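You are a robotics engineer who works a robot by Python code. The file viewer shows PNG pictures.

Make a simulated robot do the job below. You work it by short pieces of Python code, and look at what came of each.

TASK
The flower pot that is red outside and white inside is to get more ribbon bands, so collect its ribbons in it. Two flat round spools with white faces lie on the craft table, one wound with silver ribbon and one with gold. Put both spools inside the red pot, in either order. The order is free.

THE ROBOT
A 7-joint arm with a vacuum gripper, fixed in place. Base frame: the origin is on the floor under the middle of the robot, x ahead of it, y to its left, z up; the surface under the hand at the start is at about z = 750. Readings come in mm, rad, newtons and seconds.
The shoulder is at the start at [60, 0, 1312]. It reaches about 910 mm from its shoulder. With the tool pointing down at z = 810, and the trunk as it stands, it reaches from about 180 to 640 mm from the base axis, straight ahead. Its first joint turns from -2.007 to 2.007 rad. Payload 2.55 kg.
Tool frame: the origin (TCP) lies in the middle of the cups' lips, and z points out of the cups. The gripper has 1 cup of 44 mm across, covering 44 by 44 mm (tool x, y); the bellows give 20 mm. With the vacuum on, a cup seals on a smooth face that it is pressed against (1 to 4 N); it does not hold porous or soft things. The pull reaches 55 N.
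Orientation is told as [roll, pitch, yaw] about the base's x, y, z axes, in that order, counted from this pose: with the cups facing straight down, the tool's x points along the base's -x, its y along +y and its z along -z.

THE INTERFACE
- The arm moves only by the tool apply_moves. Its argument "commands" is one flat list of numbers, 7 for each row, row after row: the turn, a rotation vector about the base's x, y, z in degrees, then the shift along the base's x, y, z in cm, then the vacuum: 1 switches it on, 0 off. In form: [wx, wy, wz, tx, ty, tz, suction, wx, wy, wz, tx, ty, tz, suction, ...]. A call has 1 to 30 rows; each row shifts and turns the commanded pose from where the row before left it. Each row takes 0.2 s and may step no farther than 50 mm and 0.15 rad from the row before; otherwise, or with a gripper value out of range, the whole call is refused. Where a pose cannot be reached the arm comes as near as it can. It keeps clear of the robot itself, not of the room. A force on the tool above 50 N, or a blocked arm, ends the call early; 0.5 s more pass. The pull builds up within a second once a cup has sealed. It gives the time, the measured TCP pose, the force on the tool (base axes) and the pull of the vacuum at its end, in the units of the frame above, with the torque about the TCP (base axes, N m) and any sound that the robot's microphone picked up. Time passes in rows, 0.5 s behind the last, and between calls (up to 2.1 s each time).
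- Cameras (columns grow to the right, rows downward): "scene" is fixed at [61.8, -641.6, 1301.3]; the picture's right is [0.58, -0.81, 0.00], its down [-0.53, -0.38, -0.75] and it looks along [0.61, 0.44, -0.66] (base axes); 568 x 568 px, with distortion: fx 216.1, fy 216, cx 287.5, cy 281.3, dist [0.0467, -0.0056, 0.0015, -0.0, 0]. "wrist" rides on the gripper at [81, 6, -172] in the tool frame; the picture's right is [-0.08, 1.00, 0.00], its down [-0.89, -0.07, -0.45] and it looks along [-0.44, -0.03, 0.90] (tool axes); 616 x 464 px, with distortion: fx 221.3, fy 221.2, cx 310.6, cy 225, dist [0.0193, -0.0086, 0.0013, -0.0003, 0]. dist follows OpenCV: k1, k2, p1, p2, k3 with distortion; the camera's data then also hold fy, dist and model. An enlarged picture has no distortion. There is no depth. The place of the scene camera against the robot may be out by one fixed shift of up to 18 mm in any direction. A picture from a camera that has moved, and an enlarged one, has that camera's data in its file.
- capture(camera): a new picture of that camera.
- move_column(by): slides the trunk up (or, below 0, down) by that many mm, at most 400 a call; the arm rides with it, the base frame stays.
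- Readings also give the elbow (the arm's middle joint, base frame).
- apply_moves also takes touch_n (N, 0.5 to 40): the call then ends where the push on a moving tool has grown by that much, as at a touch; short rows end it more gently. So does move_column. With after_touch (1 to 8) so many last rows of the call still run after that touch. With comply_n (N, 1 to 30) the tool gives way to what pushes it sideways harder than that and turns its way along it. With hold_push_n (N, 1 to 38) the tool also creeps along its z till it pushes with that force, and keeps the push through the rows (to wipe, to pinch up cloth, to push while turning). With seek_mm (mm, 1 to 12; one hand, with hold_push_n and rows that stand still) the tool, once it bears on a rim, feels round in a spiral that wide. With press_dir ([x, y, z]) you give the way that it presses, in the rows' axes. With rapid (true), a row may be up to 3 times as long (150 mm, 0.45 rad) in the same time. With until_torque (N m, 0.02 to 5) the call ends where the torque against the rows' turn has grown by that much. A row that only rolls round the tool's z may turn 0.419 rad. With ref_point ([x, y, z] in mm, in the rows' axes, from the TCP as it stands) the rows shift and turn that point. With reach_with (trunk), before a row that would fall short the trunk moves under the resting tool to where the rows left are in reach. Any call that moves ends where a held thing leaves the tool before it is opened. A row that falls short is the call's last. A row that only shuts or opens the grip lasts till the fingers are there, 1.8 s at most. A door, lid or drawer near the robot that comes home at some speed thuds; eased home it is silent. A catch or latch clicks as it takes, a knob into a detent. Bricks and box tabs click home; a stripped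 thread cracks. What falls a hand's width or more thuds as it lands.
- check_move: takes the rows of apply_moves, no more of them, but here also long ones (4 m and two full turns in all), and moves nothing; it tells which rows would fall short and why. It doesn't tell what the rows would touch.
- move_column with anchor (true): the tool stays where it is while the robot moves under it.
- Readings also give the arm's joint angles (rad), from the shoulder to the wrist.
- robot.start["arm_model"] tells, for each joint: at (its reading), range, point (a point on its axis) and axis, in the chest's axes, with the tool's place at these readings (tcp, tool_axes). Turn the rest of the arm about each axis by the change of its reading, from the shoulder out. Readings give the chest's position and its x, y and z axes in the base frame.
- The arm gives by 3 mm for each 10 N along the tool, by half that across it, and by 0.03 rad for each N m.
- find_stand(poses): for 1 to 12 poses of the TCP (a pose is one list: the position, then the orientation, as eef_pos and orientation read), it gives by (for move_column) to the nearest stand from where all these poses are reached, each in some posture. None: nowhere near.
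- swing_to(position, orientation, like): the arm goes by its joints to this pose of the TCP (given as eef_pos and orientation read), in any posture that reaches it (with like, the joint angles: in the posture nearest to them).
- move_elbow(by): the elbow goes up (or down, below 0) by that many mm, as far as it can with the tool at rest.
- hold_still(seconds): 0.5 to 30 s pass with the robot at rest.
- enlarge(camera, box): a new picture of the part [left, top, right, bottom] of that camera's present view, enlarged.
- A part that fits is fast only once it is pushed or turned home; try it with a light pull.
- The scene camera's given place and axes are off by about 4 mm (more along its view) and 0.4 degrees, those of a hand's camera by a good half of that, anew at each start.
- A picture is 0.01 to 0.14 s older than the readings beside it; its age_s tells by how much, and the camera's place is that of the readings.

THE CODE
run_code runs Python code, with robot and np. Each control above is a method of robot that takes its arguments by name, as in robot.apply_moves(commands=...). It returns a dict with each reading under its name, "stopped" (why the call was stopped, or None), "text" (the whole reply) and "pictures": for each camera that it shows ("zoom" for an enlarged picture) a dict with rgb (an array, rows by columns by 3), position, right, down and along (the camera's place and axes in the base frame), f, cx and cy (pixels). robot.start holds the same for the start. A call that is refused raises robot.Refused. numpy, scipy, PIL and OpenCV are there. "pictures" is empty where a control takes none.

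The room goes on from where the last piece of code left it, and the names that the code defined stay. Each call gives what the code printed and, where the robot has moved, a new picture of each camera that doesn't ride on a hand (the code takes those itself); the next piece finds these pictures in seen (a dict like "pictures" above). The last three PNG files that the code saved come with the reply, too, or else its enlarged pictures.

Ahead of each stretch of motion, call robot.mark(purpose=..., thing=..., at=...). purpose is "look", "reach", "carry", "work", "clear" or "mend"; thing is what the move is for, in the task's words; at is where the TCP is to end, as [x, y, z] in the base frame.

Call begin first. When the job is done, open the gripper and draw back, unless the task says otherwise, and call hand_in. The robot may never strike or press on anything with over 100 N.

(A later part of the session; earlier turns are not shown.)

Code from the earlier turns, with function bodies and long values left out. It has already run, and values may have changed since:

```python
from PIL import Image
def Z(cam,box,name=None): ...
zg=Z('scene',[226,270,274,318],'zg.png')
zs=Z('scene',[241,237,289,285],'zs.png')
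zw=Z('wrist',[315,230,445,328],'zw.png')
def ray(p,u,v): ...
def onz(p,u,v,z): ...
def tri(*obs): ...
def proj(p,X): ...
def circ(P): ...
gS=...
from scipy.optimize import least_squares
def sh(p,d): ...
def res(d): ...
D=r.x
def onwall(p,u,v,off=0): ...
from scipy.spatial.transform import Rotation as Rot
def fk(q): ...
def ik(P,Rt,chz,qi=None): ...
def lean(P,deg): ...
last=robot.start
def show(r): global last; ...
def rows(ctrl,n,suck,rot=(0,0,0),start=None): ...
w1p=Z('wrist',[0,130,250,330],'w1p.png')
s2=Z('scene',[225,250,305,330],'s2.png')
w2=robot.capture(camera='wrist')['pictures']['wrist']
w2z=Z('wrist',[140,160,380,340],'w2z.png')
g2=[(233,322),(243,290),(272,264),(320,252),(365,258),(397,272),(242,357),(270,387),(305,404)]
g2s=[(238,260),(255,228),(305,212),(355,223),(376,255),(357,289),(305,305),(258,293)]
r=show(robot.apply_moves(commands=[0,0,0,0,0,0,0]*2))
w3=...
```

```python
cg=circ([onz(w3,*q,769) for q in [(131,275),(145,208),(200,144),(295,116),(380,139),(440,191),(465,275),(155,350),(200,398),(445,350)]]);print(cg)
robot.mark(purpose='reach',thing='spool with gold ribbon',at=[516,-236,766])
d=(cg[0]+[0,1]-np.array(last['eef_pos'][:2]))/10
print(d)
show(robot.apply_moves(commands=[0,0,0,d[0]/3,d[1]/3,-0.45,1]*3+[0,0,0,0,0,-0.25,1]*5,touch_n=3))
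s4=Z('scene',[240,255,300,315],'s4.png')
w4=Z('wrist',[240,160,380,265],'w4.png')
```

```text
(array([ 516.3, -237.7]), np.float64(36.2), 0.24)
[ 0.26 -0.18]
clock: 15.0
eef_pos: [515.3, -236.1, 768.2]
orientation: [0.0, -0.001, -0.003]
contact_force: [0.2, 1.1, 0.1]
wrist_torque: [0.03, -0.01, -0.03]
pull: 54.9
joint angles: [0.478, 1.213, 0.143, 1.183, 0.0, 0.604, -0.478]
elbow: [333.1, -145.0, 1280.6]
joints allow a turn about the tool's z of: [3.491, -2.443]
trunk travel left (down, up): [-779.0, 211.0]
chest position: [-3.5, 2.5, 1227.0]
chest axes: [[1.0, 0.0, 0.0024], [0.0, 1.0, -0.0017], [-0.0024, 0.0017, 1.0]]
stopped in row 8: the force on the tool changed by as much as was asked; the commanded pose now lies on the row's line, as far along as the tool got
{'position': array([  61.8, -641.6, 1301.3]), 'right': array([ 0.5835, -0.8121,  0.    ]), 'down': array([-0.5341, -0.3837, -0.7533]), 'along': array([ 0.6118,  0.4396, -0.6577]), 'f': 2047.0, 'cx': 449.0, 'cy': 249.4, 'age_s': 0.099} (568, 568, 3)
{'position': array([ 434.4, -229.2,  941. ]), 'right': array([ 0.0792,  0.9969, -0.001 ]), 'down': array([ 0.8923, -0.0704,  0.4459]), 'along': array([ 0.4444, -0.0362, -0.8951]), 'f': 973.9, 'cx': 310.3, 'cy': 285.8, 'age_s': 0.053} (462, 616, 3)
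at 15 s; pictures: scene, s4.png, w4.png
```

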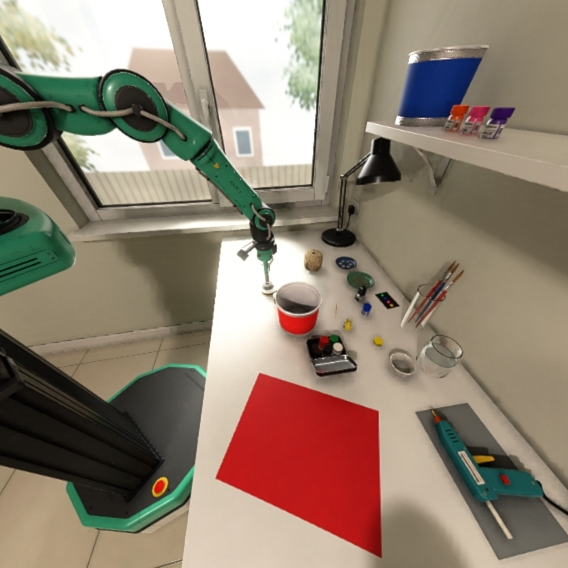

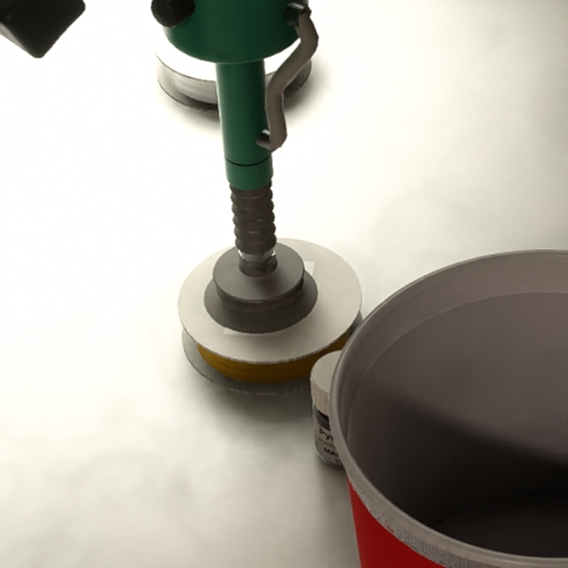

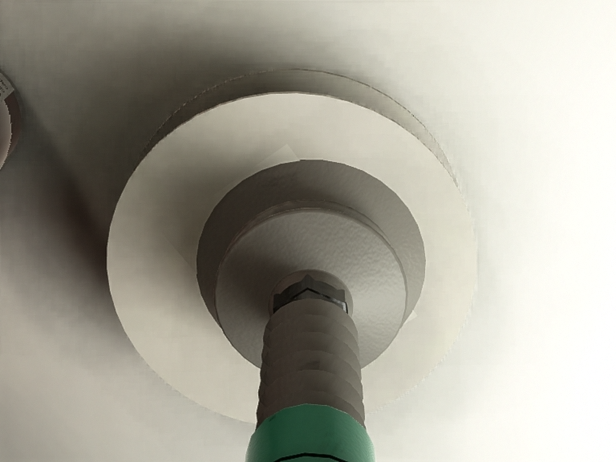

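```python
robot.mark(purpose='carry',thing='spool with gold ribbon',at=[452,-406,774])
p=np.array(last['eef_pos'])
c,Q=rows([[p[0],p[1],918],[452,-406.5,920],[452,-406.5,900]],14,1)
t=robot.check_move(commands=c)['text'];print(t);print(np.c_[Q.round(0),np.linalg.norm(Q[:,:2]-[454,-410],axis=1).round(0)])
if 'every row' in t:
    show(robot.apply_moves(commands=c))
    s5=Z('scene',[255,250,345,340],'s5.png')
    w5=Z('wrist',[190,110,430,290],'w5.png')
```

```text
every row is in reach
[[ 515. -236.  768.  184.]
 [ 515. -236.  772.  184.]
 [ 515. -236.  783.  184.]
 [ 515. -237.  800.  183.]
 [ 514. -240.  824.  181.]
 [ 512. -245.  851.  174.]
 [ 508. -257.  880.  162.]
 [ 500. -277.  904.  141.]
 [ 490. -305.  917.  111.]
 [ 479. -334.  919.   80.]
 [ 469. -360.  918.   52.]
 [ 461. -382.  915.   29.]
 [ 455. -398.  911.   12.]
 [ 452. -406.  904.    5.]
 [ 452. -406.  900.    4.]]
clock: 18.7
eef_pos: [453.6, -407.0, 898.3]
orientation: [0.0, 0.001, -0.001]
contact_force: [0.3, -0.1, -0.7]
wrist_torque: [0.0, 0.0, 0.01]
pull: 54.7
joint angles: [0.801, 1.093, 0.042, 1.086, -0.002, 0.925, -0.799]
elbow: [266.0, -214.9, 1333.8]
joints allow a turn about the tool's z of: [3.665, -2.094]
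trunk travel left (down, up): [-779.0, 211.0]
chest position: [-2.2, 2.4, 1226.7]
chest axes: [[1.0, 0.0, 0.0022], [0.0, 1.0, -0.0022], [-0.0022, 0.0022, 1.0]]
{'position': array([  61.8, -641.6, 1301.3]), 'right': array([ 0.5835, -0.8121,  0.    ]), 'down': array([-0.5341, -0.3837, -0.7533]), 'along': array([ 0.6118,  0.4396, -0.6577]), 'f': 1367.6, 'cx': 205.4, 'cy': 198.1, 'age_s': 0.095} (568, 568, 3)
{'position': array([ 372.2, -400.5, 1071.8]), 'right': array([7.78e-02, 9.97e-01, 1.00e-04]), 'down': array([ 0.8939, -0.0699,  0.4427]), 'along': array([ 0.4413, -0.0344, -0.8967]), 'f': 569.2, 'cx': 309.3, 'cy': 295.1, 'age_s': 0.049} (462, 616, 3)
at 19 s; pictures: scene, s5.png, w5.png
```

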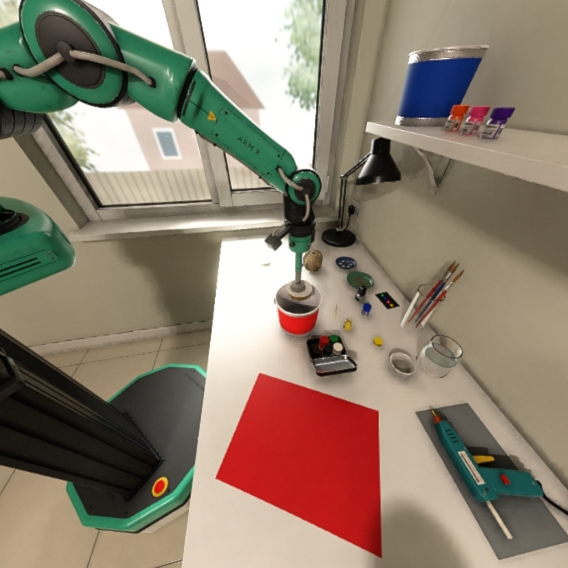

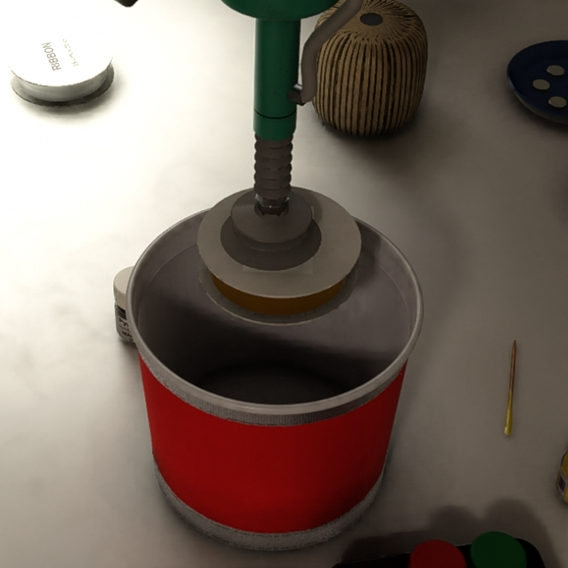

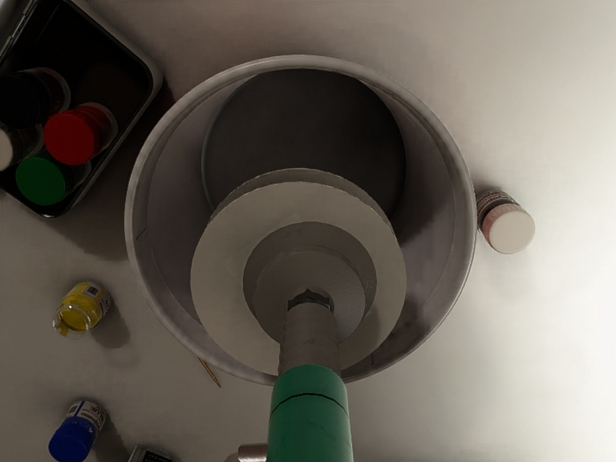

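```python
cp=circ([onz(w5,*q,865) for q in [(124,225),(140,155),(200,85),(300,55),(400,87),(455,147),(477,225),(455,305),(400,360),(240,378),(160,318)]])
cs=circ([onz(w5,*q,898) for q in [(190,272),(207,226),(250,190),(300,181),(350,195),(390,230),(406,280),(385,336),(230,350)]])
print(cp,cs, 'floor',circ([onz(w5,*q,756) for q in [(203,165),(215,120),(250,80),(360,81),(392,117),(406,165),(398,205),(210,205)]]))
T=np.array(last['eef_pos'][:2])+cp[0]-cs[0];print(T)
c,Q=rows([[T[0],T[1],850],[T[0],T[1],797]],7,1)
r=show(robot.apply_moves(commands=c))
if r['stopped'] is None:
    show(robot.apply_moves(commands=[0,0,0,0,0,-0.45,1]*4+[0,0,0,0,0,-0.25,1]*7,touch_n=2.5))
w6=Z('wrist',[170,80,450,290],'w6.png')
```

```text
(array([ 452. , -409.9]), np.float64(67.6), 0.39) (array([ 453.9, -410.6]), np.float64(36.0), 0.34) floor (array([ 452.1, -409.5]), np.float64(56.7), 0.33)
[ 451.7 -406.3]
clock: 20.6
eef_pos: [452.2, -405.8, 797.2]
orientation: [-0.005, -0.003, 0.0]
contact_force: [0.1, -0.4, -0.3]
wrist_torque: [0.0, 0.0, 0.0]
pull: 54.7
joint angles: [0.801, 1.316, 0.073, 0.942, -0.003, 0.808, -0.798]
elbow: [276.6, -224.6, 1261.9]
joints allow a turn about the tool's z of: [3.665, -2.094]
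trunk travel left (down, up): [-779.0, 211.0]
chest position: [-2.2, 2.5, 1226.8]
chest axes: [[1.0, 0.0, 0.0022], [0.0, 1.0, -0.0023], [-0.0022, 0.0023, 1.0]]
clock: 22.9
eef_pos: [452.9, -406.0, 771.7]
orientation: [-0.005, -0.003, 0.0]
contact_force: [0.2, -0.3, -0.3]
wrist_torque: [0.01, 0.01, -0.02]
pull: 55.2
joint angles: [0.803, 1.391, 0.068, 0.881, -0.003, 0.801, -0.799]
elbow: [278.1, -222.3, 1238.0]
joints allow a turn about the tool's z of: [3.665, -2.094]
trunk travel left (down, up): [-779.0, 211.0]
chest position: [-2.2, 2.5, 1226.7]
chest axes: [[1.0, 0.0, 0.0022], [0.0, 1.0, -0.0023], [-0.0022, 0.0023, 1.0]]
stopped in row 9: the force on the tool changed by as much as was asked; the commanded pose now lies on the row's line, as far along as the tool got
{'position': array([ 368.9, -397.7,  944.4]), 'right': array([ 0.0794,  0.9968, -0.0047]), 'down': array([ 0.8922, -0.0689,  0.4464]), 'along': array([ 0.4448, -0.0396, -0.8947]), 'f': 488.5, 'cx': 309.0, 'cy': 318.8, 'age_s': 0.027} (462, 616, 3)
at 23 s; pictures: scene, w6.png
```

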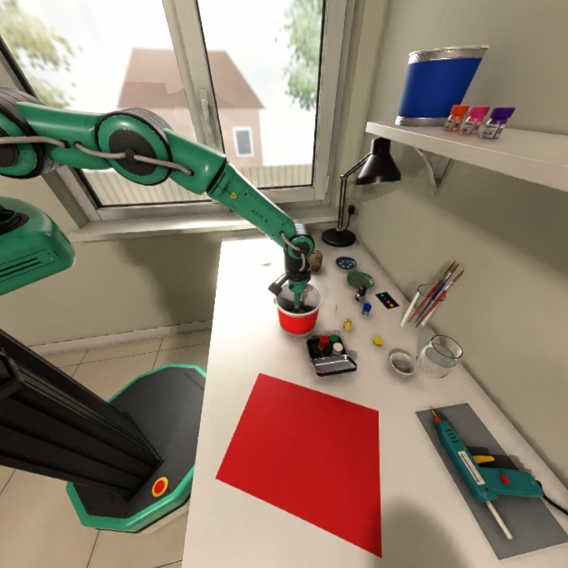

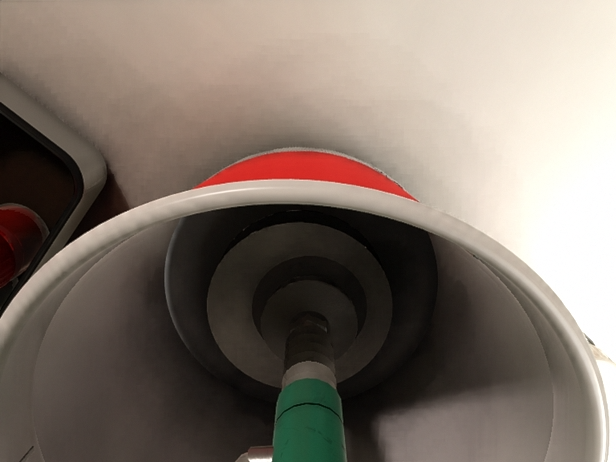

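```python
p=np.array(last['eef_pos'])
for dg in (0,1,2,3):
    rv=np.degrees(Rot.from_matrix(lean([646,-111],dg)).as_rotvec())
    c,Q=rows([[p[0],p[1],860],[p[0],p[1],905],[625,-125,885],[643,-111,790]],18,0,rot=rv)
    print(dg,robot.check_move(commands=c+[0,0,0,0.2,0,-1.5,0]*2)['text'])
print(np.c_[Q.round(0),np.linalg.norm(Q[:,:2]-[453,-409],axis=1).round(0)])
s6=Z('scene',[241,237,289,285],'s6.png')
```

```text
0 would fall short: row 20 (row 20: joint 6 at its end (1 is at the shoulder); short by 6.0 mm and 0.0 rad; the last pose is in reach with the trunk moved by -50.0 mm; with reach_with the robot looks for a place from which the rows are in reach)
1 every row is in reach
2 every row is in reach
3 every row is in reach
[[ 453. -406.  772.    3.]
 [ 453. -406.  776.    3.]
 [ 453. -406.  787.    3.]
 [ 453. -406.  806.    3.]
 [ 453. -406.  831.    3.]
 [ 453. -406.  863.    3.]
 [ 459. -395.  892.   15.]
 [ 480. -361.  898.   55.]
 [ 503. -325.  898.   98.]
 [ 526. -287.  896.  142.]
 [ 549. -249.  894.  186.]
 [ 571. -213.  887.  229.]
 [ 592. -180.  877.  268.]
 [ 611. -153.  861.  301.]
 [ 625. -133.  842.  325.]
 [ 634. -120.  822.  341.]
 [ 640. -114.  805.  349.]
 [ 642. -112.  794.  353.]
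 [ 643. -111.  790.  353.]]
{'position': array([  61.8, -641.6, 1301.3]), 'right': array([ 0.5835, -0.8121,  0.    ]), 'down': array([-0.5341, -0.3837, -0.7533]), 'along': array([ 0.6118,  0.4396, -0.6577]), 'f': 2557.9, 'cx': 549.2, 'cy': 524.3, 'age_s': 0.074} (568, 568, 3)
at 23 s; pictures: scene, s6.png
```

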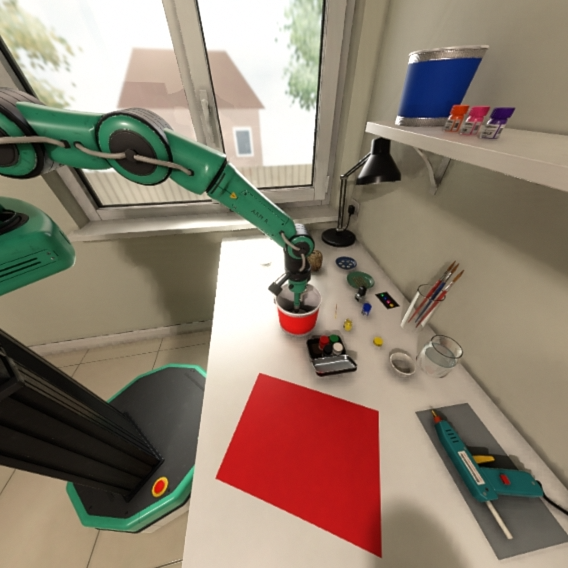

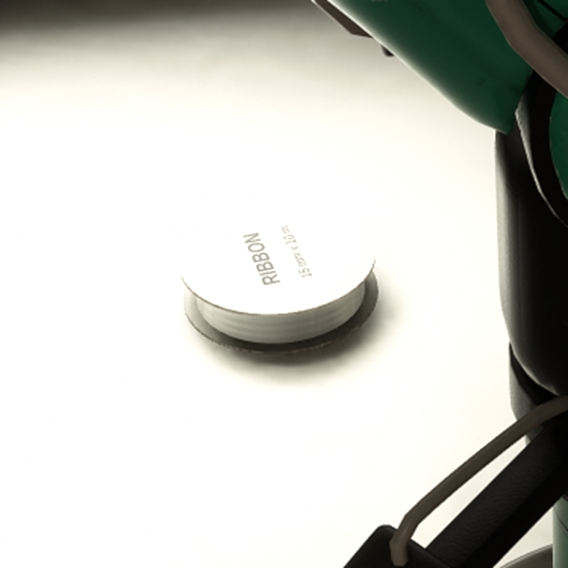

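```python
robot.mark(purpose='clear',thing='spool with gold ribbon',at=[453,-406,772])
r=show(robot.apply_moves(commands=[0,0,0,0,0,0,0]*2))
if r['pull']<1:
    robot.mark(purpose='reach',thing='spool with silver ribbon',at=[645,-111,767])
    p=np.array(last['eef_pos'])
    rv=np.degrees(Rot.from_matrix(lean([646,-111],1.5)).as_rotvec())
    c,Q=rows([[p[0],p[1],850],[p[0],p[1],908],[625,-125,885],[643,-111,790]],18,0,rot=rv)
    t=robot.check_move(commands=c)['text'];print(t)
    if 'every row' in t:
        show(robot.apply_moves(commands=c))
        w7=Z('wrist',[240,150,380,255],'w7.png')
        s7=Z('scene',[235,235,335,335],'s7.png')
```

```text
clock: 24.6
eef_pos: [452.6, -406.1, 771.2]
orientation: [0.003, 0.003, 0.001]
contact_force: [-0.5, -0.2, 0.4]
mean force: [-0.03, -0.02, 0.42]
wrist_torque: [0.02, -0.01, 0.04]
pull: 0.0
joint angles: [0.803, 1.372, 0.075, 0.901, -0.002, 0.798, -0.801]
elbow: [277.8, -226.8, 1241.3]
joints allow a turn about the tool's z of: [3.665, -2.094]
trunk travel left (down, up): [-779.0, 211.0]
chest position: [1.5, -1.4, 1227.3]
chest axes: [[1.0, 0.0, -0.001], [0.0, 1.0, 0.0007], [0.001, -0.0007, 1.0]]
every row is in reach
clock: 29.2
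eef_pos: [641.6, -109.0, 790.9]
orientation: [-0.005, -0.023, -0.002]
contact_force: [0.9, -0.2, -0.9]
wrist_torque: [-0.01, 0.03, 0.01]
pull: 0.2
joint angles: [0.188, 1.41, 0.052, 0.78, 0.002, 0.874, -0.188]
elbow: [369.0, -56.4, 1234.6]
joints allow a turn about the tool's z of: [3.142, -2.793]
trunk travel left (down, up): [-779.0, 211.0]
chest position: [3.0, 0.4, 1227.9]
chest axes: [[1.0, 0.0, -0.0018], [0.0, 1.0, -0.0006], [0.0018, 0.0006, 1.0]]
{'position': array([ 556.4, -102.7,  962. ]), 'right': array([ 0.078 ,  0.997 , -0.0013]), 'down': array([ 0.8824, -0.0684,  0.4655]), 'along': array([ 0.464 , -0.0376, -0.885 ]), 'f': 973.9, 'cx': 310.3, 'cy': 329.8, 'age_s': 0.052} (462, 616, 3)
{'position': array([  61.8, -641.6, 1301.3]), 'right': array([ 0.5835, -0.8121,  0.    ]), 'down': array([-0.5341, -0.3837, -0.7533]), 'along': array([ 0.6118,  0.4396, -0.6577]), 'f': 1229.7, 'cx': 298.1, 'cy': 263.4, 'age_s': 0.098} (568, 568, 3)
at 29 s; pictures: scene, w7.png, s7.png
```

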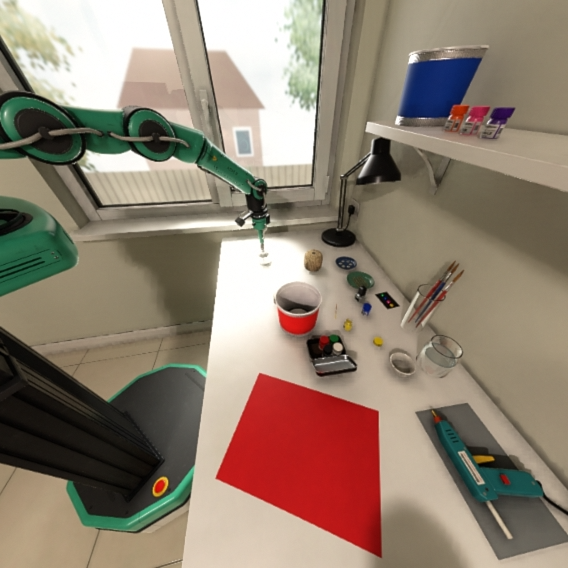

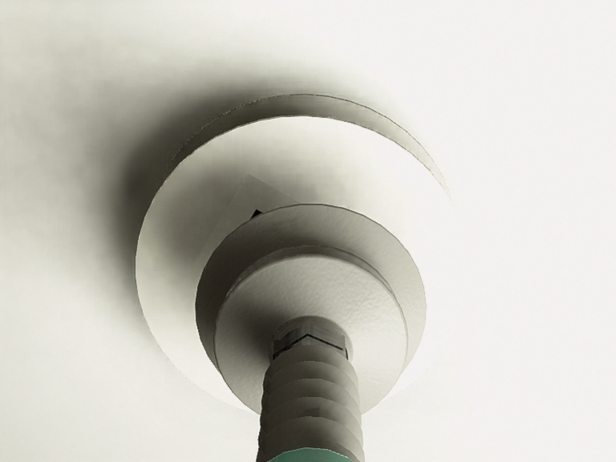

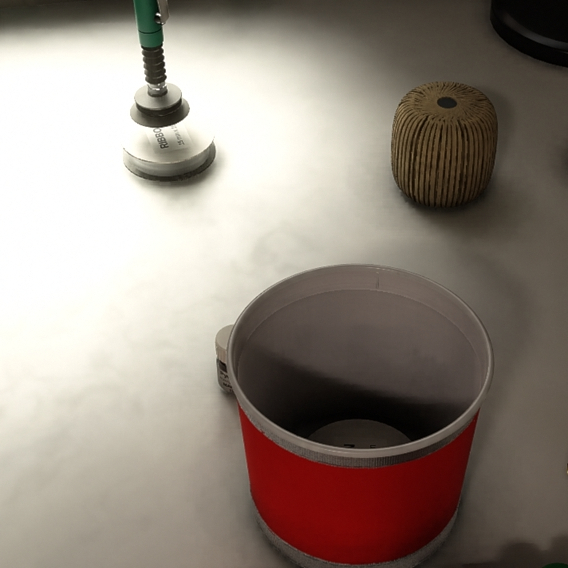

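```python
cg=circ([onz(w7,*q,768.5) for q in [(135,270),(148,208),(200,146),(250,123),(305,116),(370,131),(420,164),(150,335),(195,385)]]);print(cg)
d=(cg[0]+[0,1]-np.array(last['eef_pos'][:2]))/10;print(d)
robot.mark(purpose='reach',thing='spool with silver ribbon',at=[float(cg[0][0]),float(cg[0][1]+1),767])
c=[0,0,0,d[0]/3,d[1]/3,-0.5,1]*3+[0,0,0,0,0,-0.25,1]*6
t=robot.check_move(commands=c)['text'];print(t)
if 'every row' in t:
    show(robot.apply_moves(commands=c,touch_n=3))
    s8=Z('scene',[241,232,289,280],'s8.png')
    w8=Z('wrist',[240,160,380,265],'w8.png')
```

```text
(array([ 645.5, -112.1]), np.float64(36.3), 0.15)
[ 0.39 -0.21]
every row is in reach
clock: 30.8
eef_pos: [645.0, -112.9, 776.3]
orientation: [-0.014, -0.024, -0.001]
contact_force: [0.6, 0.4, -0.1]
wrist_torque: [-0.39, 0.0, 0.04]
pull: 54.9
joint angles: [0.187, 1.504, 0.019, 0.686, -0.012, 0.906, -0.178]
elbow: [368.3, -58.4, 1211.1]
joints allow a turn about the tool's z of: [3.142, -2.793]
trunk travel left (down, up): [-779.0, 211.0]
chest position: [-0.9, 1.0, 1227.5]
chest axes: [[1.0, 0.0, 0.001], [0.0, 1.0, -0.0007], [-0.001, 0.0007, 1.0]]
stopped in row 5: the force on the tool changed by as much as was asked; the commanded pose now lies on the row's line, as far along as the tool got
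{'position': array([  61.8, -641.6, 1301.3]), 'right': array([ 0.5835, -0.8121,  0.    ]), 'down': array([-0.5341, -0.3837, -0.7533]), 'along': array([ 0.6118,  0.4396, -0.6577]), 'f': 2557.9, 'cx': 549.2, 'cy': 583.4, 'age_s': 0.068} (568, 568, 3)
{'position': array([ 559.8, -105.4,  945.8]), 'right': array([ 0.0807,  0.9967, -0.0127]), 'down': array([ 0.8809, -0.0654,  0.4686]), 'along': array([ 0.4662, -0.049 , -0.8833]), 'f': 973.9, 'cx': 310.3, 'cy': 285.8, 'age_s': 0.055} (462, 616, 3)
at 31 s; pictures: scene, s8.png, w8.png
```

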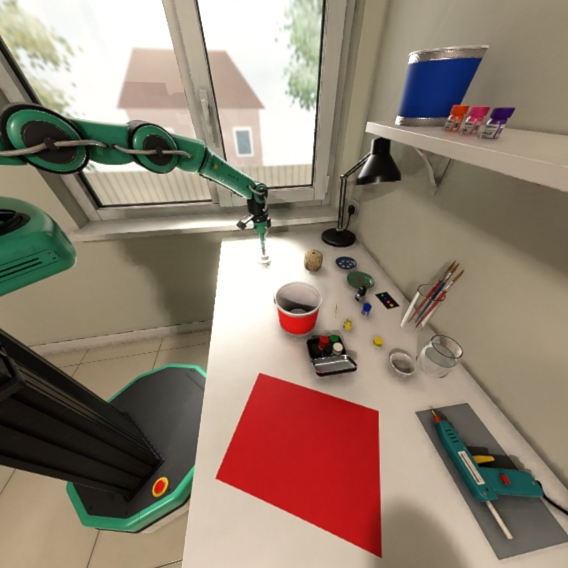

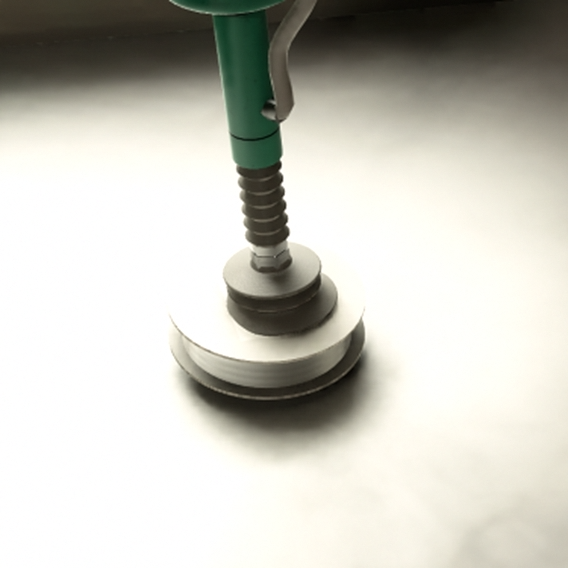

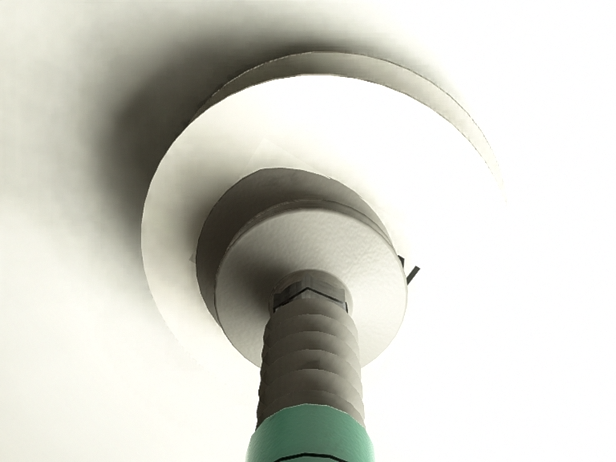

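```python
w8b=Z('wrist',[255,165,375,275],'w8b.png')
s8b=Z('scene',[250,243,280,273],'s8b.png')
im=w8b['rgb'].astype(float);Image.fromarray(np.clip((im-215)*6,0,255).astype(np.uint8)).save('w8c.png')
def fitdisc(obs,x0,R=36.2,h=17.5):
    def f(x):
        n=np.array([x[3],x[4],1.]);n/=np.linalg.norm(n);out=[]
        for p,pts,lev,wt in obs:
            c=x[:3]-n*h*lev
            for q in pts:
                o,d=ray(p,*q);X=o+d*((c-o)@n)/(d@n);out.append(wt*(np.linalg.norm(X-c)-R))
        return np.array(out)
    r=least_squares(f,x0);return r.x.round(3),np.std(r.fun).round(2)
obs=[(w8,[(141,240),(152,180),(190,123),(250,86),(315,74),(380,86),(440,115),(480,155),(150,295),(170,338)],0,1),(w8,[(215,95),(260,65),(320,51),(380,60),(440,88),(480,130)],1,1)]
print(fitdisc(obs,[645,-111,775,0,0]))
D2=D+np.array([0,-4,0])
obs2=[(sh(s8,D2),[(168,312),(185,341),(220,358),(260,362),(305,356),(345,337),(364,310)],0,.5),(sh(s8,D2),[(171,350),(190,379),(225,395),(265,400),(310,393),(348,373),(366,345)],1,.5)]
print(fitdisc(obs+obs2,[645,-111,775,0,0]),fitdisc(obs2,[645,-111,775,0,0]))
```

```text
{'position': array([ 559.8, -105.4,  945.8]), 'right': array([ 0.0807,  0.9967, -0.0127]), 'down': array([ 0.8809, -0.0654,  0.4686]), 'along': array([ 0.4662, -0.049 , -0.8833]), 'f': 930.1, 'cx': 289.5, 'cy': 252.2, 'age_s': 0.055} (462, 616, 3)
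{'position': array([  61.8, -641.6, 1301.3]), 'right': array([ 0.5835, -0.8121,  0.    ]), 'down': array([-0.5341, -0.3837, -0.7533]), 'along': array([ 0.6118,  0.4396, -0.6577]), 'f': 3592.6, 'cx': 657.9, 'cy': 671.3, 'age_s': 0.068} (568, 568, 3)
(array([ 6.43182e+02, -1.11842e+02,  7.78439e+02, -4.10000e-02,
       -1.14000e-01]), np.float64(0.21))
(array([ 6.43328e+02, -1.11517e+02,  7.76402e+02, -7.20000e-02,
       -6.50000e-02]), np.float64(0.57)) (array([ 6.44069e+02, -1.08284e+02,  7.72882e+02, -2.80000e-02,
       -3.80000e-02]), np.float64(0.13))
at 31 s; pictures: w8b.png, s8b.png, w8c.png
```

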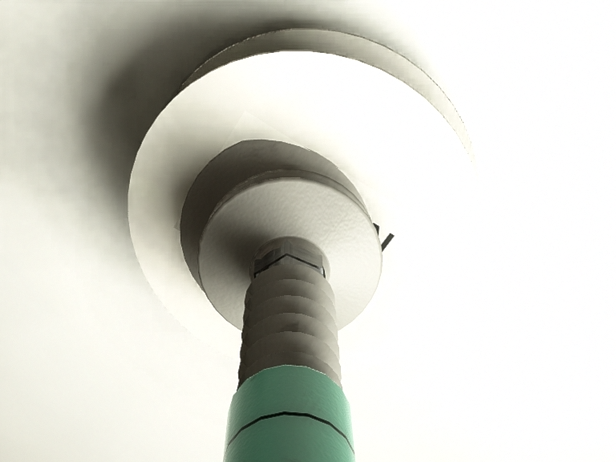

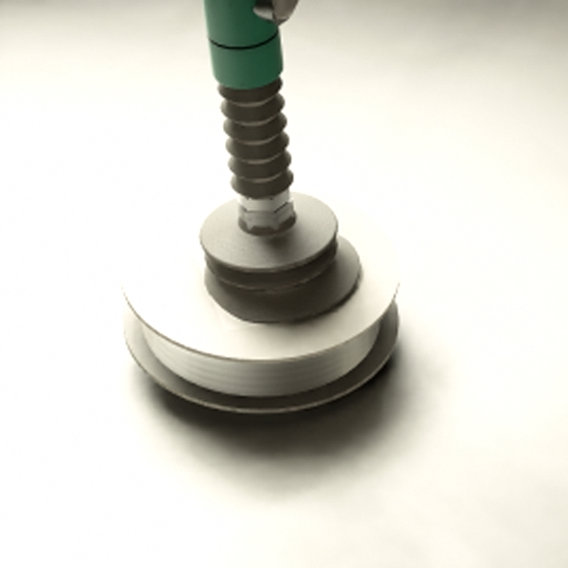

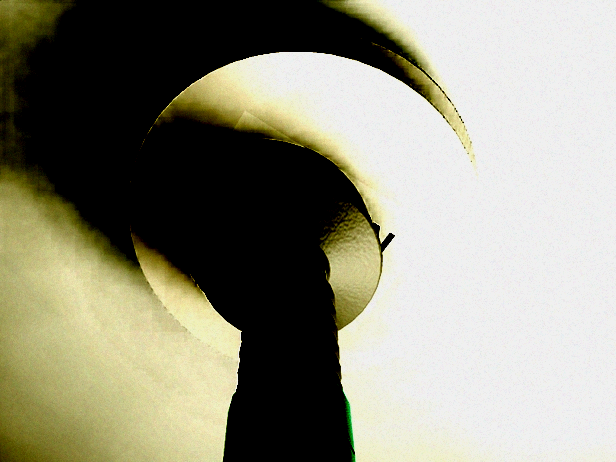

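```python
robot.mark(purpose='carry',thing='spool with silver ribbon',at=[454,-409,790])
p=np.array(last['eef_pos'])
c,Q=rows([[p[0]-2,p[1],830],[570,-200,912],[454,-409,916],[454,-409,902]],17,1,rot=-rv)
t=robot.check_move(commands=c)['text'];print(t);print(np.c_[Q.round(0),np.linalg.norm(Q[:,:2]-[453,-410],axis=1).round(0)])
if 'every row' in t:
    show(robot.apply_moves(commands=c))
    s9=Z('scene',[268,262,328,322],'s9.png')
    w9=Z('wrist',[220,120,400,280],'w9.png')
```

```text
every row is in reach
[[ 645. -113.  776.  354.]
 [ 645. -113.  780.  354.]
 [ 644. -114.  790.  352.]
 [ 641. -117.  807.  348.]
 [ 634. -124.  828.  338.]
 [ 622. -138.  851.  320.]
 [ 606. -157.  872.  295.]
 [ 587. -183.  889.  264.]
 [ 566. -213.  901.  228.]
 [ 546. -245.  909.  189.]
 [ 527. -278.  913.  151.]
 [ 509. -310.  914.  115.]
 [ 493. -338.  914.   82.]
 [ 479. -364.  914.   53.]
 [ 468. -384.  912.   30.]
 [ 460. -399.  909.   13.]
 [ 455. -408.  905.    3.]
 [ 454. -409.  902.    1.]]
clock: 34.7
eef_pos: [454.7, -409.1, 902.2]
orientation: [-0.002, 0.002, -0.002]
contact_force: [-0.7, 0.9, 0.1]
wrist_torque: [-0.35, 0.02, 0.0]
pull: 55.3
joint angles: [0.805, 1.044, 0.122, 1.042, -0.003, 0.934, -0.803]
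elbow: [265.2, -213.3, 1336.1]
joints allow a turn about the tool's z of: [3.665, -2.094]
trunk travel left (down, up): [-779.0, 211.0]
chest position: [-0.9, 0.8, 1227.5]
chest axes: [[1.0, 0.0, 0.001], [0.0, 1.0, -0.0006], [-0.001, 0.0006, 1.0]]
{'position': array([  61.8, -641.6, 1301.3]), 'right': array([ 0.5835, -0.8121,  0.    ]), 'down': array([-0.5341, -0.3837, -0.7533]), 'along': array([ 0.6118,  0.4396, -0.6577]), 'f': 2047.0, 'cx': 184.7, 'cy': 183.1, 'age_s': 0.05} (568, 568, 3)
{'position': array([ 371.9, -403.2, 1074.7]), 'right': array([ 0.0786,  0.9969, -0.0011]), 'down': array([ 0.8929, -0.0699,  0.4448]), 'along': array([ 0.4433, -0.0359, -0.8956]), 'f': 640.1, 'cx': 309.5, 'cy': 303.1, 'age_s': 0.037} (462, 616, 3)
at 35 s; pictures: scene, s9.png, w9.png
```

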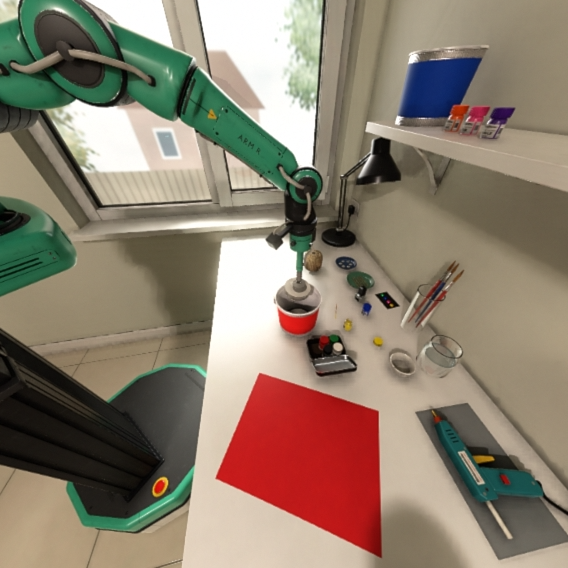

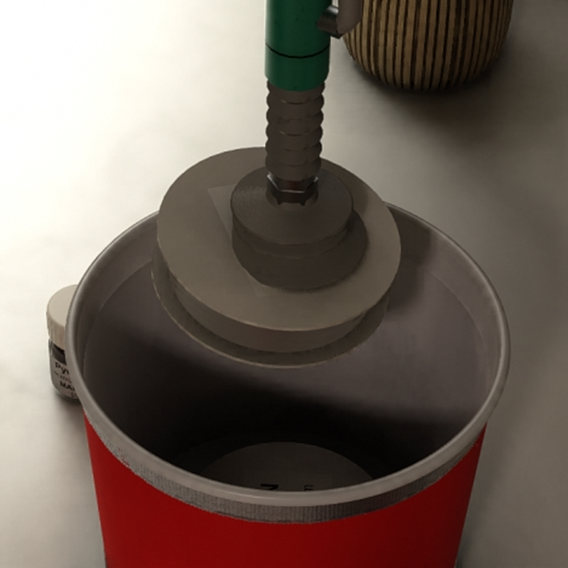

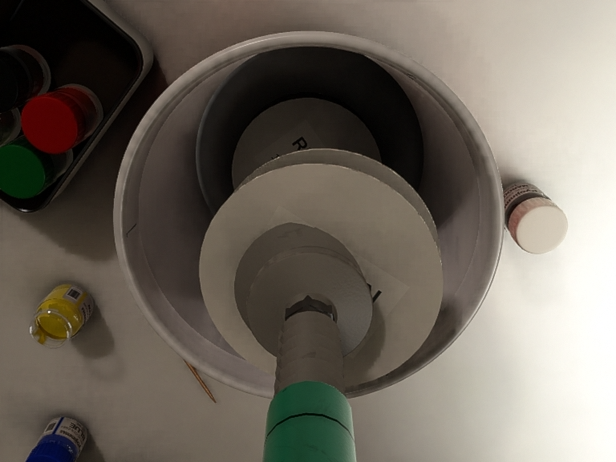

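```python
obs=[(w9,[(199,268),(208,226),(235,189),(275,168),(315,163),(365,174),(410,205),(436,245),(443,287),(428,337),(385,374),(208,310),(235,350),(265,372)],0,1),(w9,[(255,168),(285,153),(320,148),(365,156),(405,180),(430,212)],1,1)]
print(fitdisc(obs,[454,-409,904,0,0]))
# scene offset calibrated on the gold spool at the same place
g5=[(197,240),(215,204),(330,199),(361,240),(345,277),(282,298),(220,279)]
cc=circ([onz(sh(s5,D),*q,898.3) for q in g5]);D3=D+np.r_[np.array([453.9,-410.6])-cc[0],0];print(cc,D3)
obs2=[(sh(s9,D3),[(157,228),(168,187),(205,157),(250,147),(350,171),(388,208),(401,250),(385,295),(345,322),(292,331),(230,318),(180,282)],0,.6),(sh(s9,D3),[(152,275),(175,318),(220,351),(285,367),(340,356),(378,327)],1,.6)]
print(fitdisc(obs2,[454,-409,904,0,0]));X9,_=fitdisc(obs+obs2,[454,-409,904,0,0]);print(X9,_)
print('gold',circ([onz(w9,*q,771) for q in [(232,170),(242,134),(270,106),(305,97),(345,107),(372,133),(381,160)]]))
print('pot',circ([onz(w9,*q,865) for q in [(113,220),(135,130),(200,62),(305,31),(410,59),(475,125),(505,220),(480,310),(410,378),(210,377),(140,305)]]))
```

```text
(array([ 4.50775e+02, -4.07338e+02,  9.03634e+02, -1.00000e-03,
       -1.64000e-01]), np.float64(0.15))
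(array([ 456.5, -406.4]), np.float64(36.4), 0.14) [12.5364071  -1.71162917  8.68370229]
(array([ 4.53047e+02, -4.05785e+02,  9.00462e+02, -1.80000e-02,
       -1.59000e-01]), np.float64(0.22))
[ 4.50872e+02 -4.07288e+02  9.03077e+02 -8.00000e-03 -1.58000e-01] 0.22
gold (array([ 453.2, -411.1]), np.float64(36.1), 0.11)
pot (array([ 452.1, -409.8]), np.float64(67.8), 0.54)
at 35 s; pictures: none, as the robot has not moved
```

```python
robot.mark(purpose='carry',thing='spool with silver ribbon',at=[457,-413,788])
c,Q=rows([[456.6,-412.6,850],[456.6,-412.6,806]],8,1,rot=(-8.8,0,0))
t=robot.check_move(commands=c+[0,0,0,0,0,-2.6,1])['text'];print(t)
if 'every row' in t:
    r=show(robot.apply_moves(commands=c))
    if r['stopped'] is None:
        show(robot.apply_moves(commands=[0,0,0,0,0,-0.4,1]*3+[0,0,0,0,0,-0.22,1]*7,touch_n=2.5))
    w10=Z('wrist',[210,130,410,290])
    Image.fromarray((255*(w10['rgb']/255.)**0.55).astype(np.uint8)).save('w10.png')
```

```text
every row is in reach
clock: 37.4
eef_pos: [457.3, -413.3, 803.7]
orientation: [-0.155, -0.004, -0.001]
contact_force: [0.3, -0.2, 0.4]
wrist_torque: [-0.35, -0.02, 0.02]
pull: 54.5
joint angles: [0.754, 1.168, 0.213, 1.023, -0.183, 0.641, -0.613]
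elbow: [278.9, -208.8, 1282.5]
joints allow a turn about the tool's z of: [3.491, -2.269]
trunk travel left (down, up): [-779.0, 211.0]
chest position: [-1.5, 1.6, 1227.3]
chest axes: [[1.0, 0.0, 0.001], [0.0, 1.0, -0.0013], [-0.001, 0.0013, 1.0]]
clock: 39.1
eef_pos: [456.6, -412.1, 789.8]
orientation: [-0.155, -0.004, 0.001]
contact_force: [-0.3, 0.4, -0.9]
wrist_torque: [-0.33, 0.02, 0.01]
pull: 54.9
joint angles: [0.754, 1.21, 0.211, 0.991, -0.185, 0.632, -0.609]
elbow: [282.9, -209.6, 1267.3]
joints allow a turn about the tool's z of: [3.491, -2.269]
trunk travel left (down, up): [-779.0, 211.0]
chest position: [-1.6, 1.7, 1227.3]
chest axes: [[1.0, 0.0, 0.001], [0.0, 1.0, -0.0014], [-0.001, 0.0014, 1.0]]
stopped in row 6: the force on the tool changed by as much as was asked; the commanded pose now lies on the row's line, as far along as the tool got
{'position': array([ 374.7, -382. ,  958.4]), 'right': array([ 0.0807,  0.9852, -0.1512]), 'down': array([ 0.8905, -0.0031,  0.4549]), 'along': array([ 0.4478, -0.1713, -0.8776]), 'f': 640.1, 'cx': 309.5, 'cy': 274.5, 'age_s': 0.046} (462, 616, 3)
at 39 s; pictures: scene, w10.png
```

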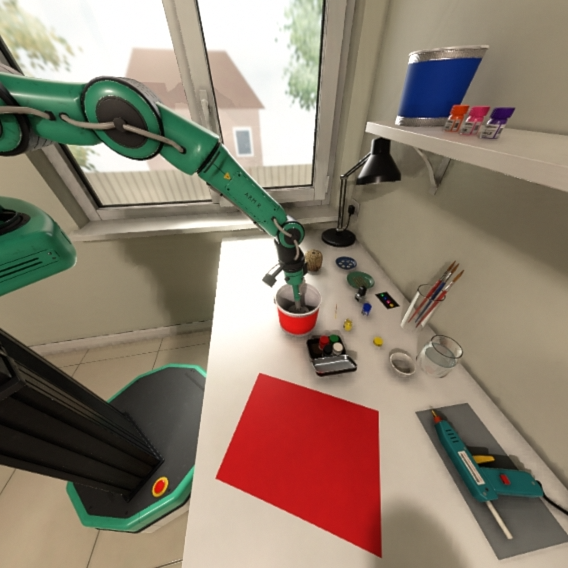

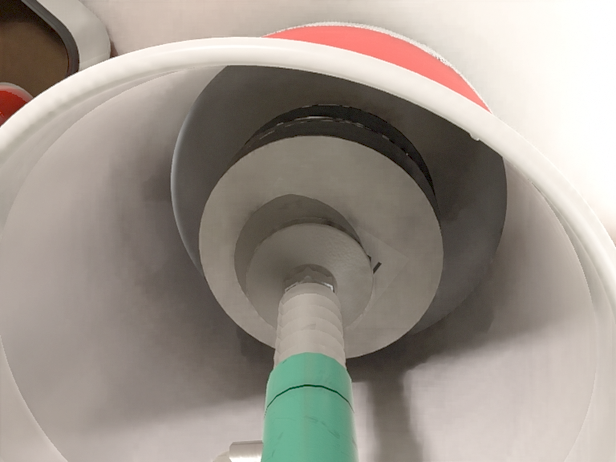

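```python
robot.mark(purpose='clear',thing='spool with silver ribbon',at=[425,-360,985])
r=show(robot.apply_moves(commands=[0,0,0,0,0,0,0]*2))
if r['pull']<1:
    p=np.array(last['eef_pos'])
    c,Q=rows([[p[0]-2,p[1]+6,910],[425,-360,985]],11,0,rot=(8.8,0,0))
    t=robot.check_move(commands=c)['text'];print(t)
    if 'every row' in t:
        show(robot.apply_moves(commands=c))
w11=Z('wrist',[215,125,365,255])
Image.fromarray((255*(w11['rgb']/255.)**0.6).astype(np.uint8)).save('w11.png')
s11=Z('scene',[200,200,420,420],'s11.png')
s12=Z('scene',[265,272,335,342],'s12.png')
```

```text
clock: 40.7
eef_pos: [456.6, -413.0, 790.2]
orientation: [-0.152, 0.001, -0.002]
contact_force: [-0.3, -0.1, -0.3]
mean force: [-0.08, 0.0, 0.29]
wrist_torque: [-0.02, 0.02, 0.0]
pull: 0.0
joint angles: [0.752, 1.194, 0.218, 1.007, -0.188, 0.628, -0.604]
elbow: [283.1, -207.4, 1275.9]
joints allow a turn about the tool's z of: [3.491, -2.269]
trunk travel left (down, up): [-779.0, 211.0]
chest position: [0.4, -1.3, 1225.7]
chest axes: [[1.0, 0.0, -0.001], [0.0, 1.0, 0.0006], [0.001, -0.0006, 1.0]]
every row is in reach
clock: 43.2
eef_pos: [424.1, -359.4, 984.8]
orientation: [-0.001, 0.002, 0.0]
contact_force: [0.2, 0.1, -0.4]
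wrist_torque: [-0.01, 0.0, 0.05]
pull: 0.1
joint angles: [0.777, 0.665, 0.204, 1.365, -0.003, 0.908, -0.775]
elbow: [231.0, -169.9, 1424.9]
joints allow a turn about the tool's z of: [3.665, -2.094]
trunk travel left (down, up): [-779.0, 211.0]
chest position: [0.1, -0.9, 1225.7]
chest axes: [[1.0, 0.0, -0.0007], [0.0, 1.0, 0.0003], [0.0007, -0.0003, 1.0]]
{'position': array([ 343.3, -353.1, 1157.3]), 'right': array([ 0.0795,  0.9968, -0.0018]), 'down': array([ 0.8938, -0.0705,  0.4429]), 'along': array([ 0.4414, -0.0369, -0.8966]), 'f': 787.2, 'cx': 380.7, 'cy': 355.1, 'age_s': 0.052} (462, 616, 3)
{'position': array([  61.8, -641.6, 1301.3]), 'right': array([ 0.5835, -0.8121,  0.    ]), 'down': array([-0.5341, -0.3837, -0.7533]), 'along': array([ 0.6118,  0.4396, -0.6577]), 'f': 565.5, 'cx': 226.9, 'cy': 211.9, 'age_s': 0.065} (568, 568, 3)
{'position': array([  61.8, -641.6, 1301.3]), 'right': array([ 0.5835, -0.8121,  0.    ]), 'down': array([-0.5341, -0.3837, -0.7533]), 'along': array([ 0.6118,  0.4396, -0.6577]), 'f': 1756.8, 'cx': 182.7, 'cy': 76.1, 'age_s': 0.065} (568, 568, 3)
at 43 s; pictures: scene, w11.png, s11.png, s12.png
```

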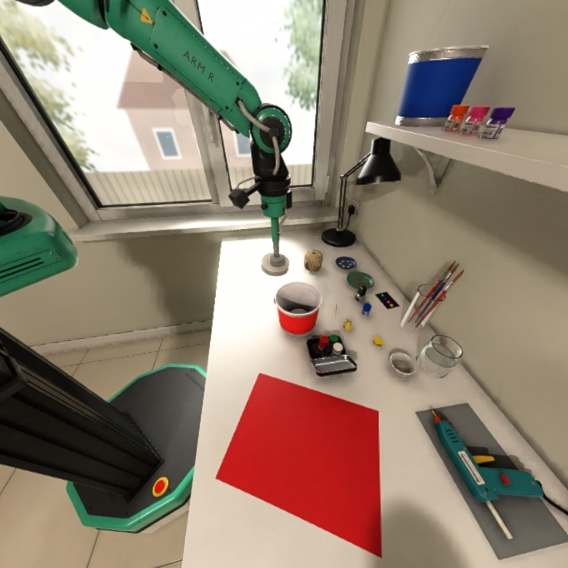

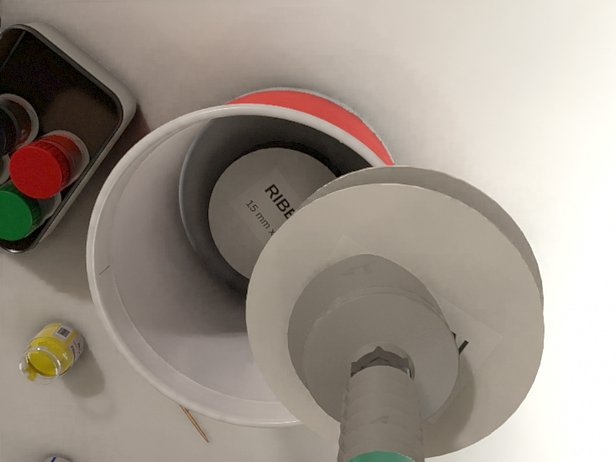

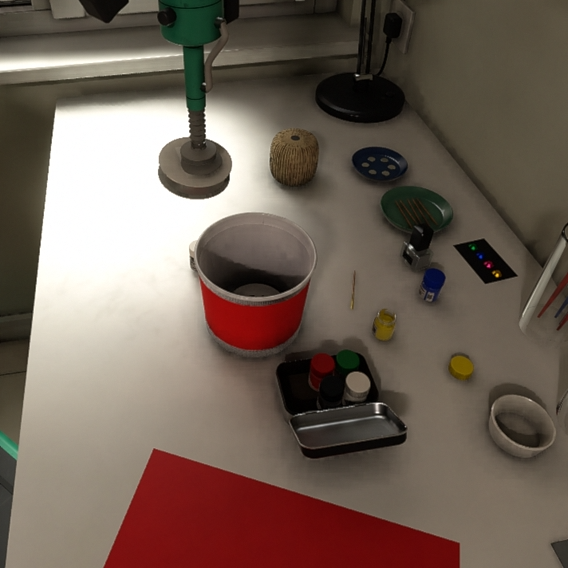

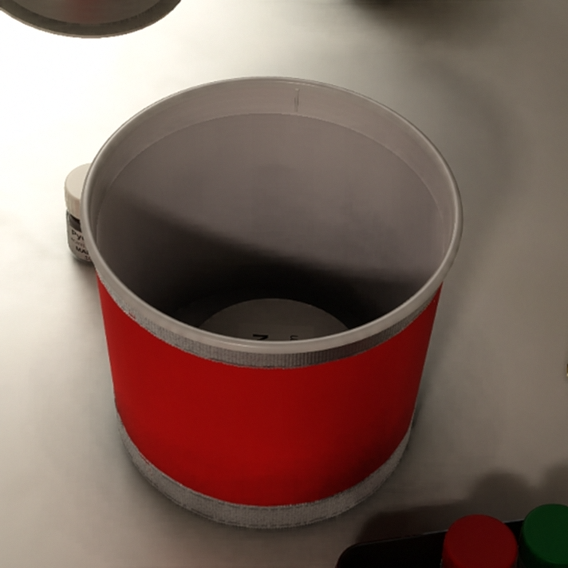

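```python
def G_(p,name,g=0.6): Image.fromarray((255*(p['rgb']/255.)**g).astype(np.uint8)).save(name)
s13=Z('scene',[255,243,295,283]);G_(s13,'s13.png')
w13=Z('wrist',[255,170,375,270]);G_(w13,'w13.png',0.8)
w13b=Z('wrist',[220,120,400,280],'w13b.png')
```

```text
{'position': array([  61.8, -641.6, 1301.3]), 'right': array([ 0.5835, -0.8121,  0.    ]), 'down': array([-0.5341, -0.3837, -0.7533]), 'along': array([ 0.6118,  0.4396, -0.6577]), 'f': 3068.6, 'cx': 461.1, 'cy': 543.9, 'age_s': 0.065} (568, 568, 3)
{'position': array([ 343.3, -353.1, 1157.3]), 'right': array([ 0.0795,  0.9968, -0.0018]), 'down': array([ 0.8938, -0.0705,  0.4429]), 'along': array([ 0.4414, -0.0369, -0.8966]), 'f': 1022.9, 'cx': 287.6, 'cy': 254.2, 'age_s': 0.052} (462, 616, 3)
{'position': array([ 343.3, -353.1, 1157.3]), 'right': array([ 0.0795,  0.9968, -0.0018]), 'down': array([ 0.8938, -0.0705,  0.4429]), 'along': array([ 0.4414, -0.0369, -0.8966]), 'f': 640.1, 'cx': 309.5, 'cy': 303.1, 'age_s': 0.052} (462, 616, 3)
at 43 s; pictures: s13.png, w13.png, w13b.png
```

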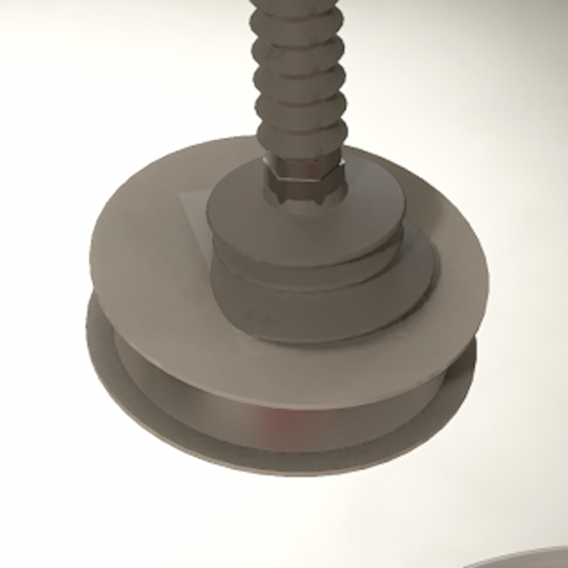

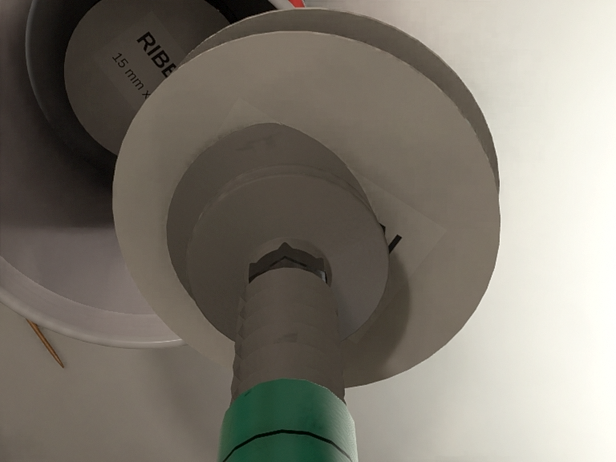

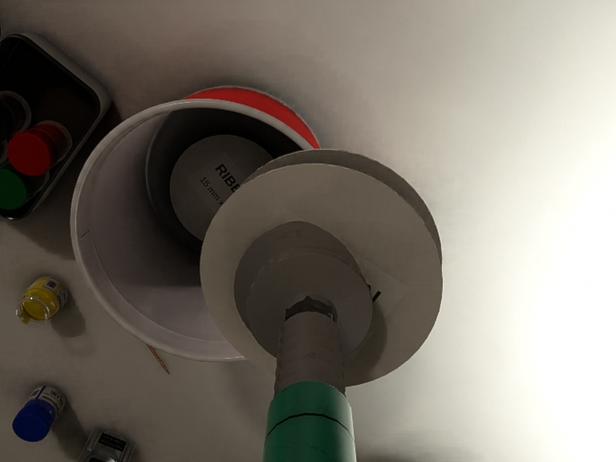

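```python
robot.mark(purpose='mend',thing='spool with silver ribbon',at=[456,-407,790])
c,Q=rows([[456,-407,945],[456,-407,880],[456,-407,806]],12,0)
t=robot.check_move(commands=c)['text'];print(t)
if 'every row' in t:
    r=show(robot.apply_moves(commands=c))
    if r['stopped'] is None:
        show(robot.apply_moves(commands=[0,0,0,0,0,-0.3,0]*13,touch_n=10))
w14=Z('wrist',[220,120,400,280]);G_(w14,'w14.png',0.55)
```

```text
every row is in reach
clock: 46.1
eef_pos: [457.3, -406.9, 806.9]
orientation: [-0.001, 0.004, 0.0]
contact_force: [0.0, -0.6, -0.4]
wrist_torque: [-0.02, -0.01, -0.01]
pull: 0.0
joint angles: [0.796, 1.248, 0.166, 0.892, -0.003, 0.836, -0.794]
elbow: [273.3, -222.2, 1265.1]
joints allow a turn about the tool's z of: [3.665, -2.094]
trunk travel left (down, up): [-779.0, 211.0]
chest position: [0.5, -1.4, 1225.7]
chest axes: [[1.0, 0.0, -0.001], [0.0, 1.0, 0.0007], [0.001, -0.0007, 1.0]]
clock: 49.1
eef_pos: [456.9, -407.2, 770.5]
orientation: [-0.002, 0.0, 0.0]
contact_force: [-2.6, 0.4, 5.4]
wrist_torque: [-0.01, -0.08, 0.03]
pull: 0.0
joint angles: [0.798, 1.361, 0.152, 0.808, -0.003, 0.819, -0.796]
elbow: [276.6, -223.3, 1232.6]
joints allow a turn about the tool's z of: [3.665, -2.094]
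trunk travel left (down, up): [-779.0, 211.0]
chest position: [1.2, -0.8, 1226.5]
chest axes: [[1.0, 0.0, -0.0004], [0.0, 1.0, 0.0002], [0.0004, -0.0002, 1.0]]
{'position': array([ 375.3, -399.4,  943.1]), 'right': array([ 0.0779,  0.997 , -0.0043]), 'down': array([ 0.8928, -0.0678,  0.4454]), 'along': array([ 0.4437, -0.0386, -0.8953]), 'f': 640.1, 'cx': 309.5, 'cy': 303.1, 'age_s': 0.033} (462, 616, 3)
at 49 s; pictures: scene, w14.png
```

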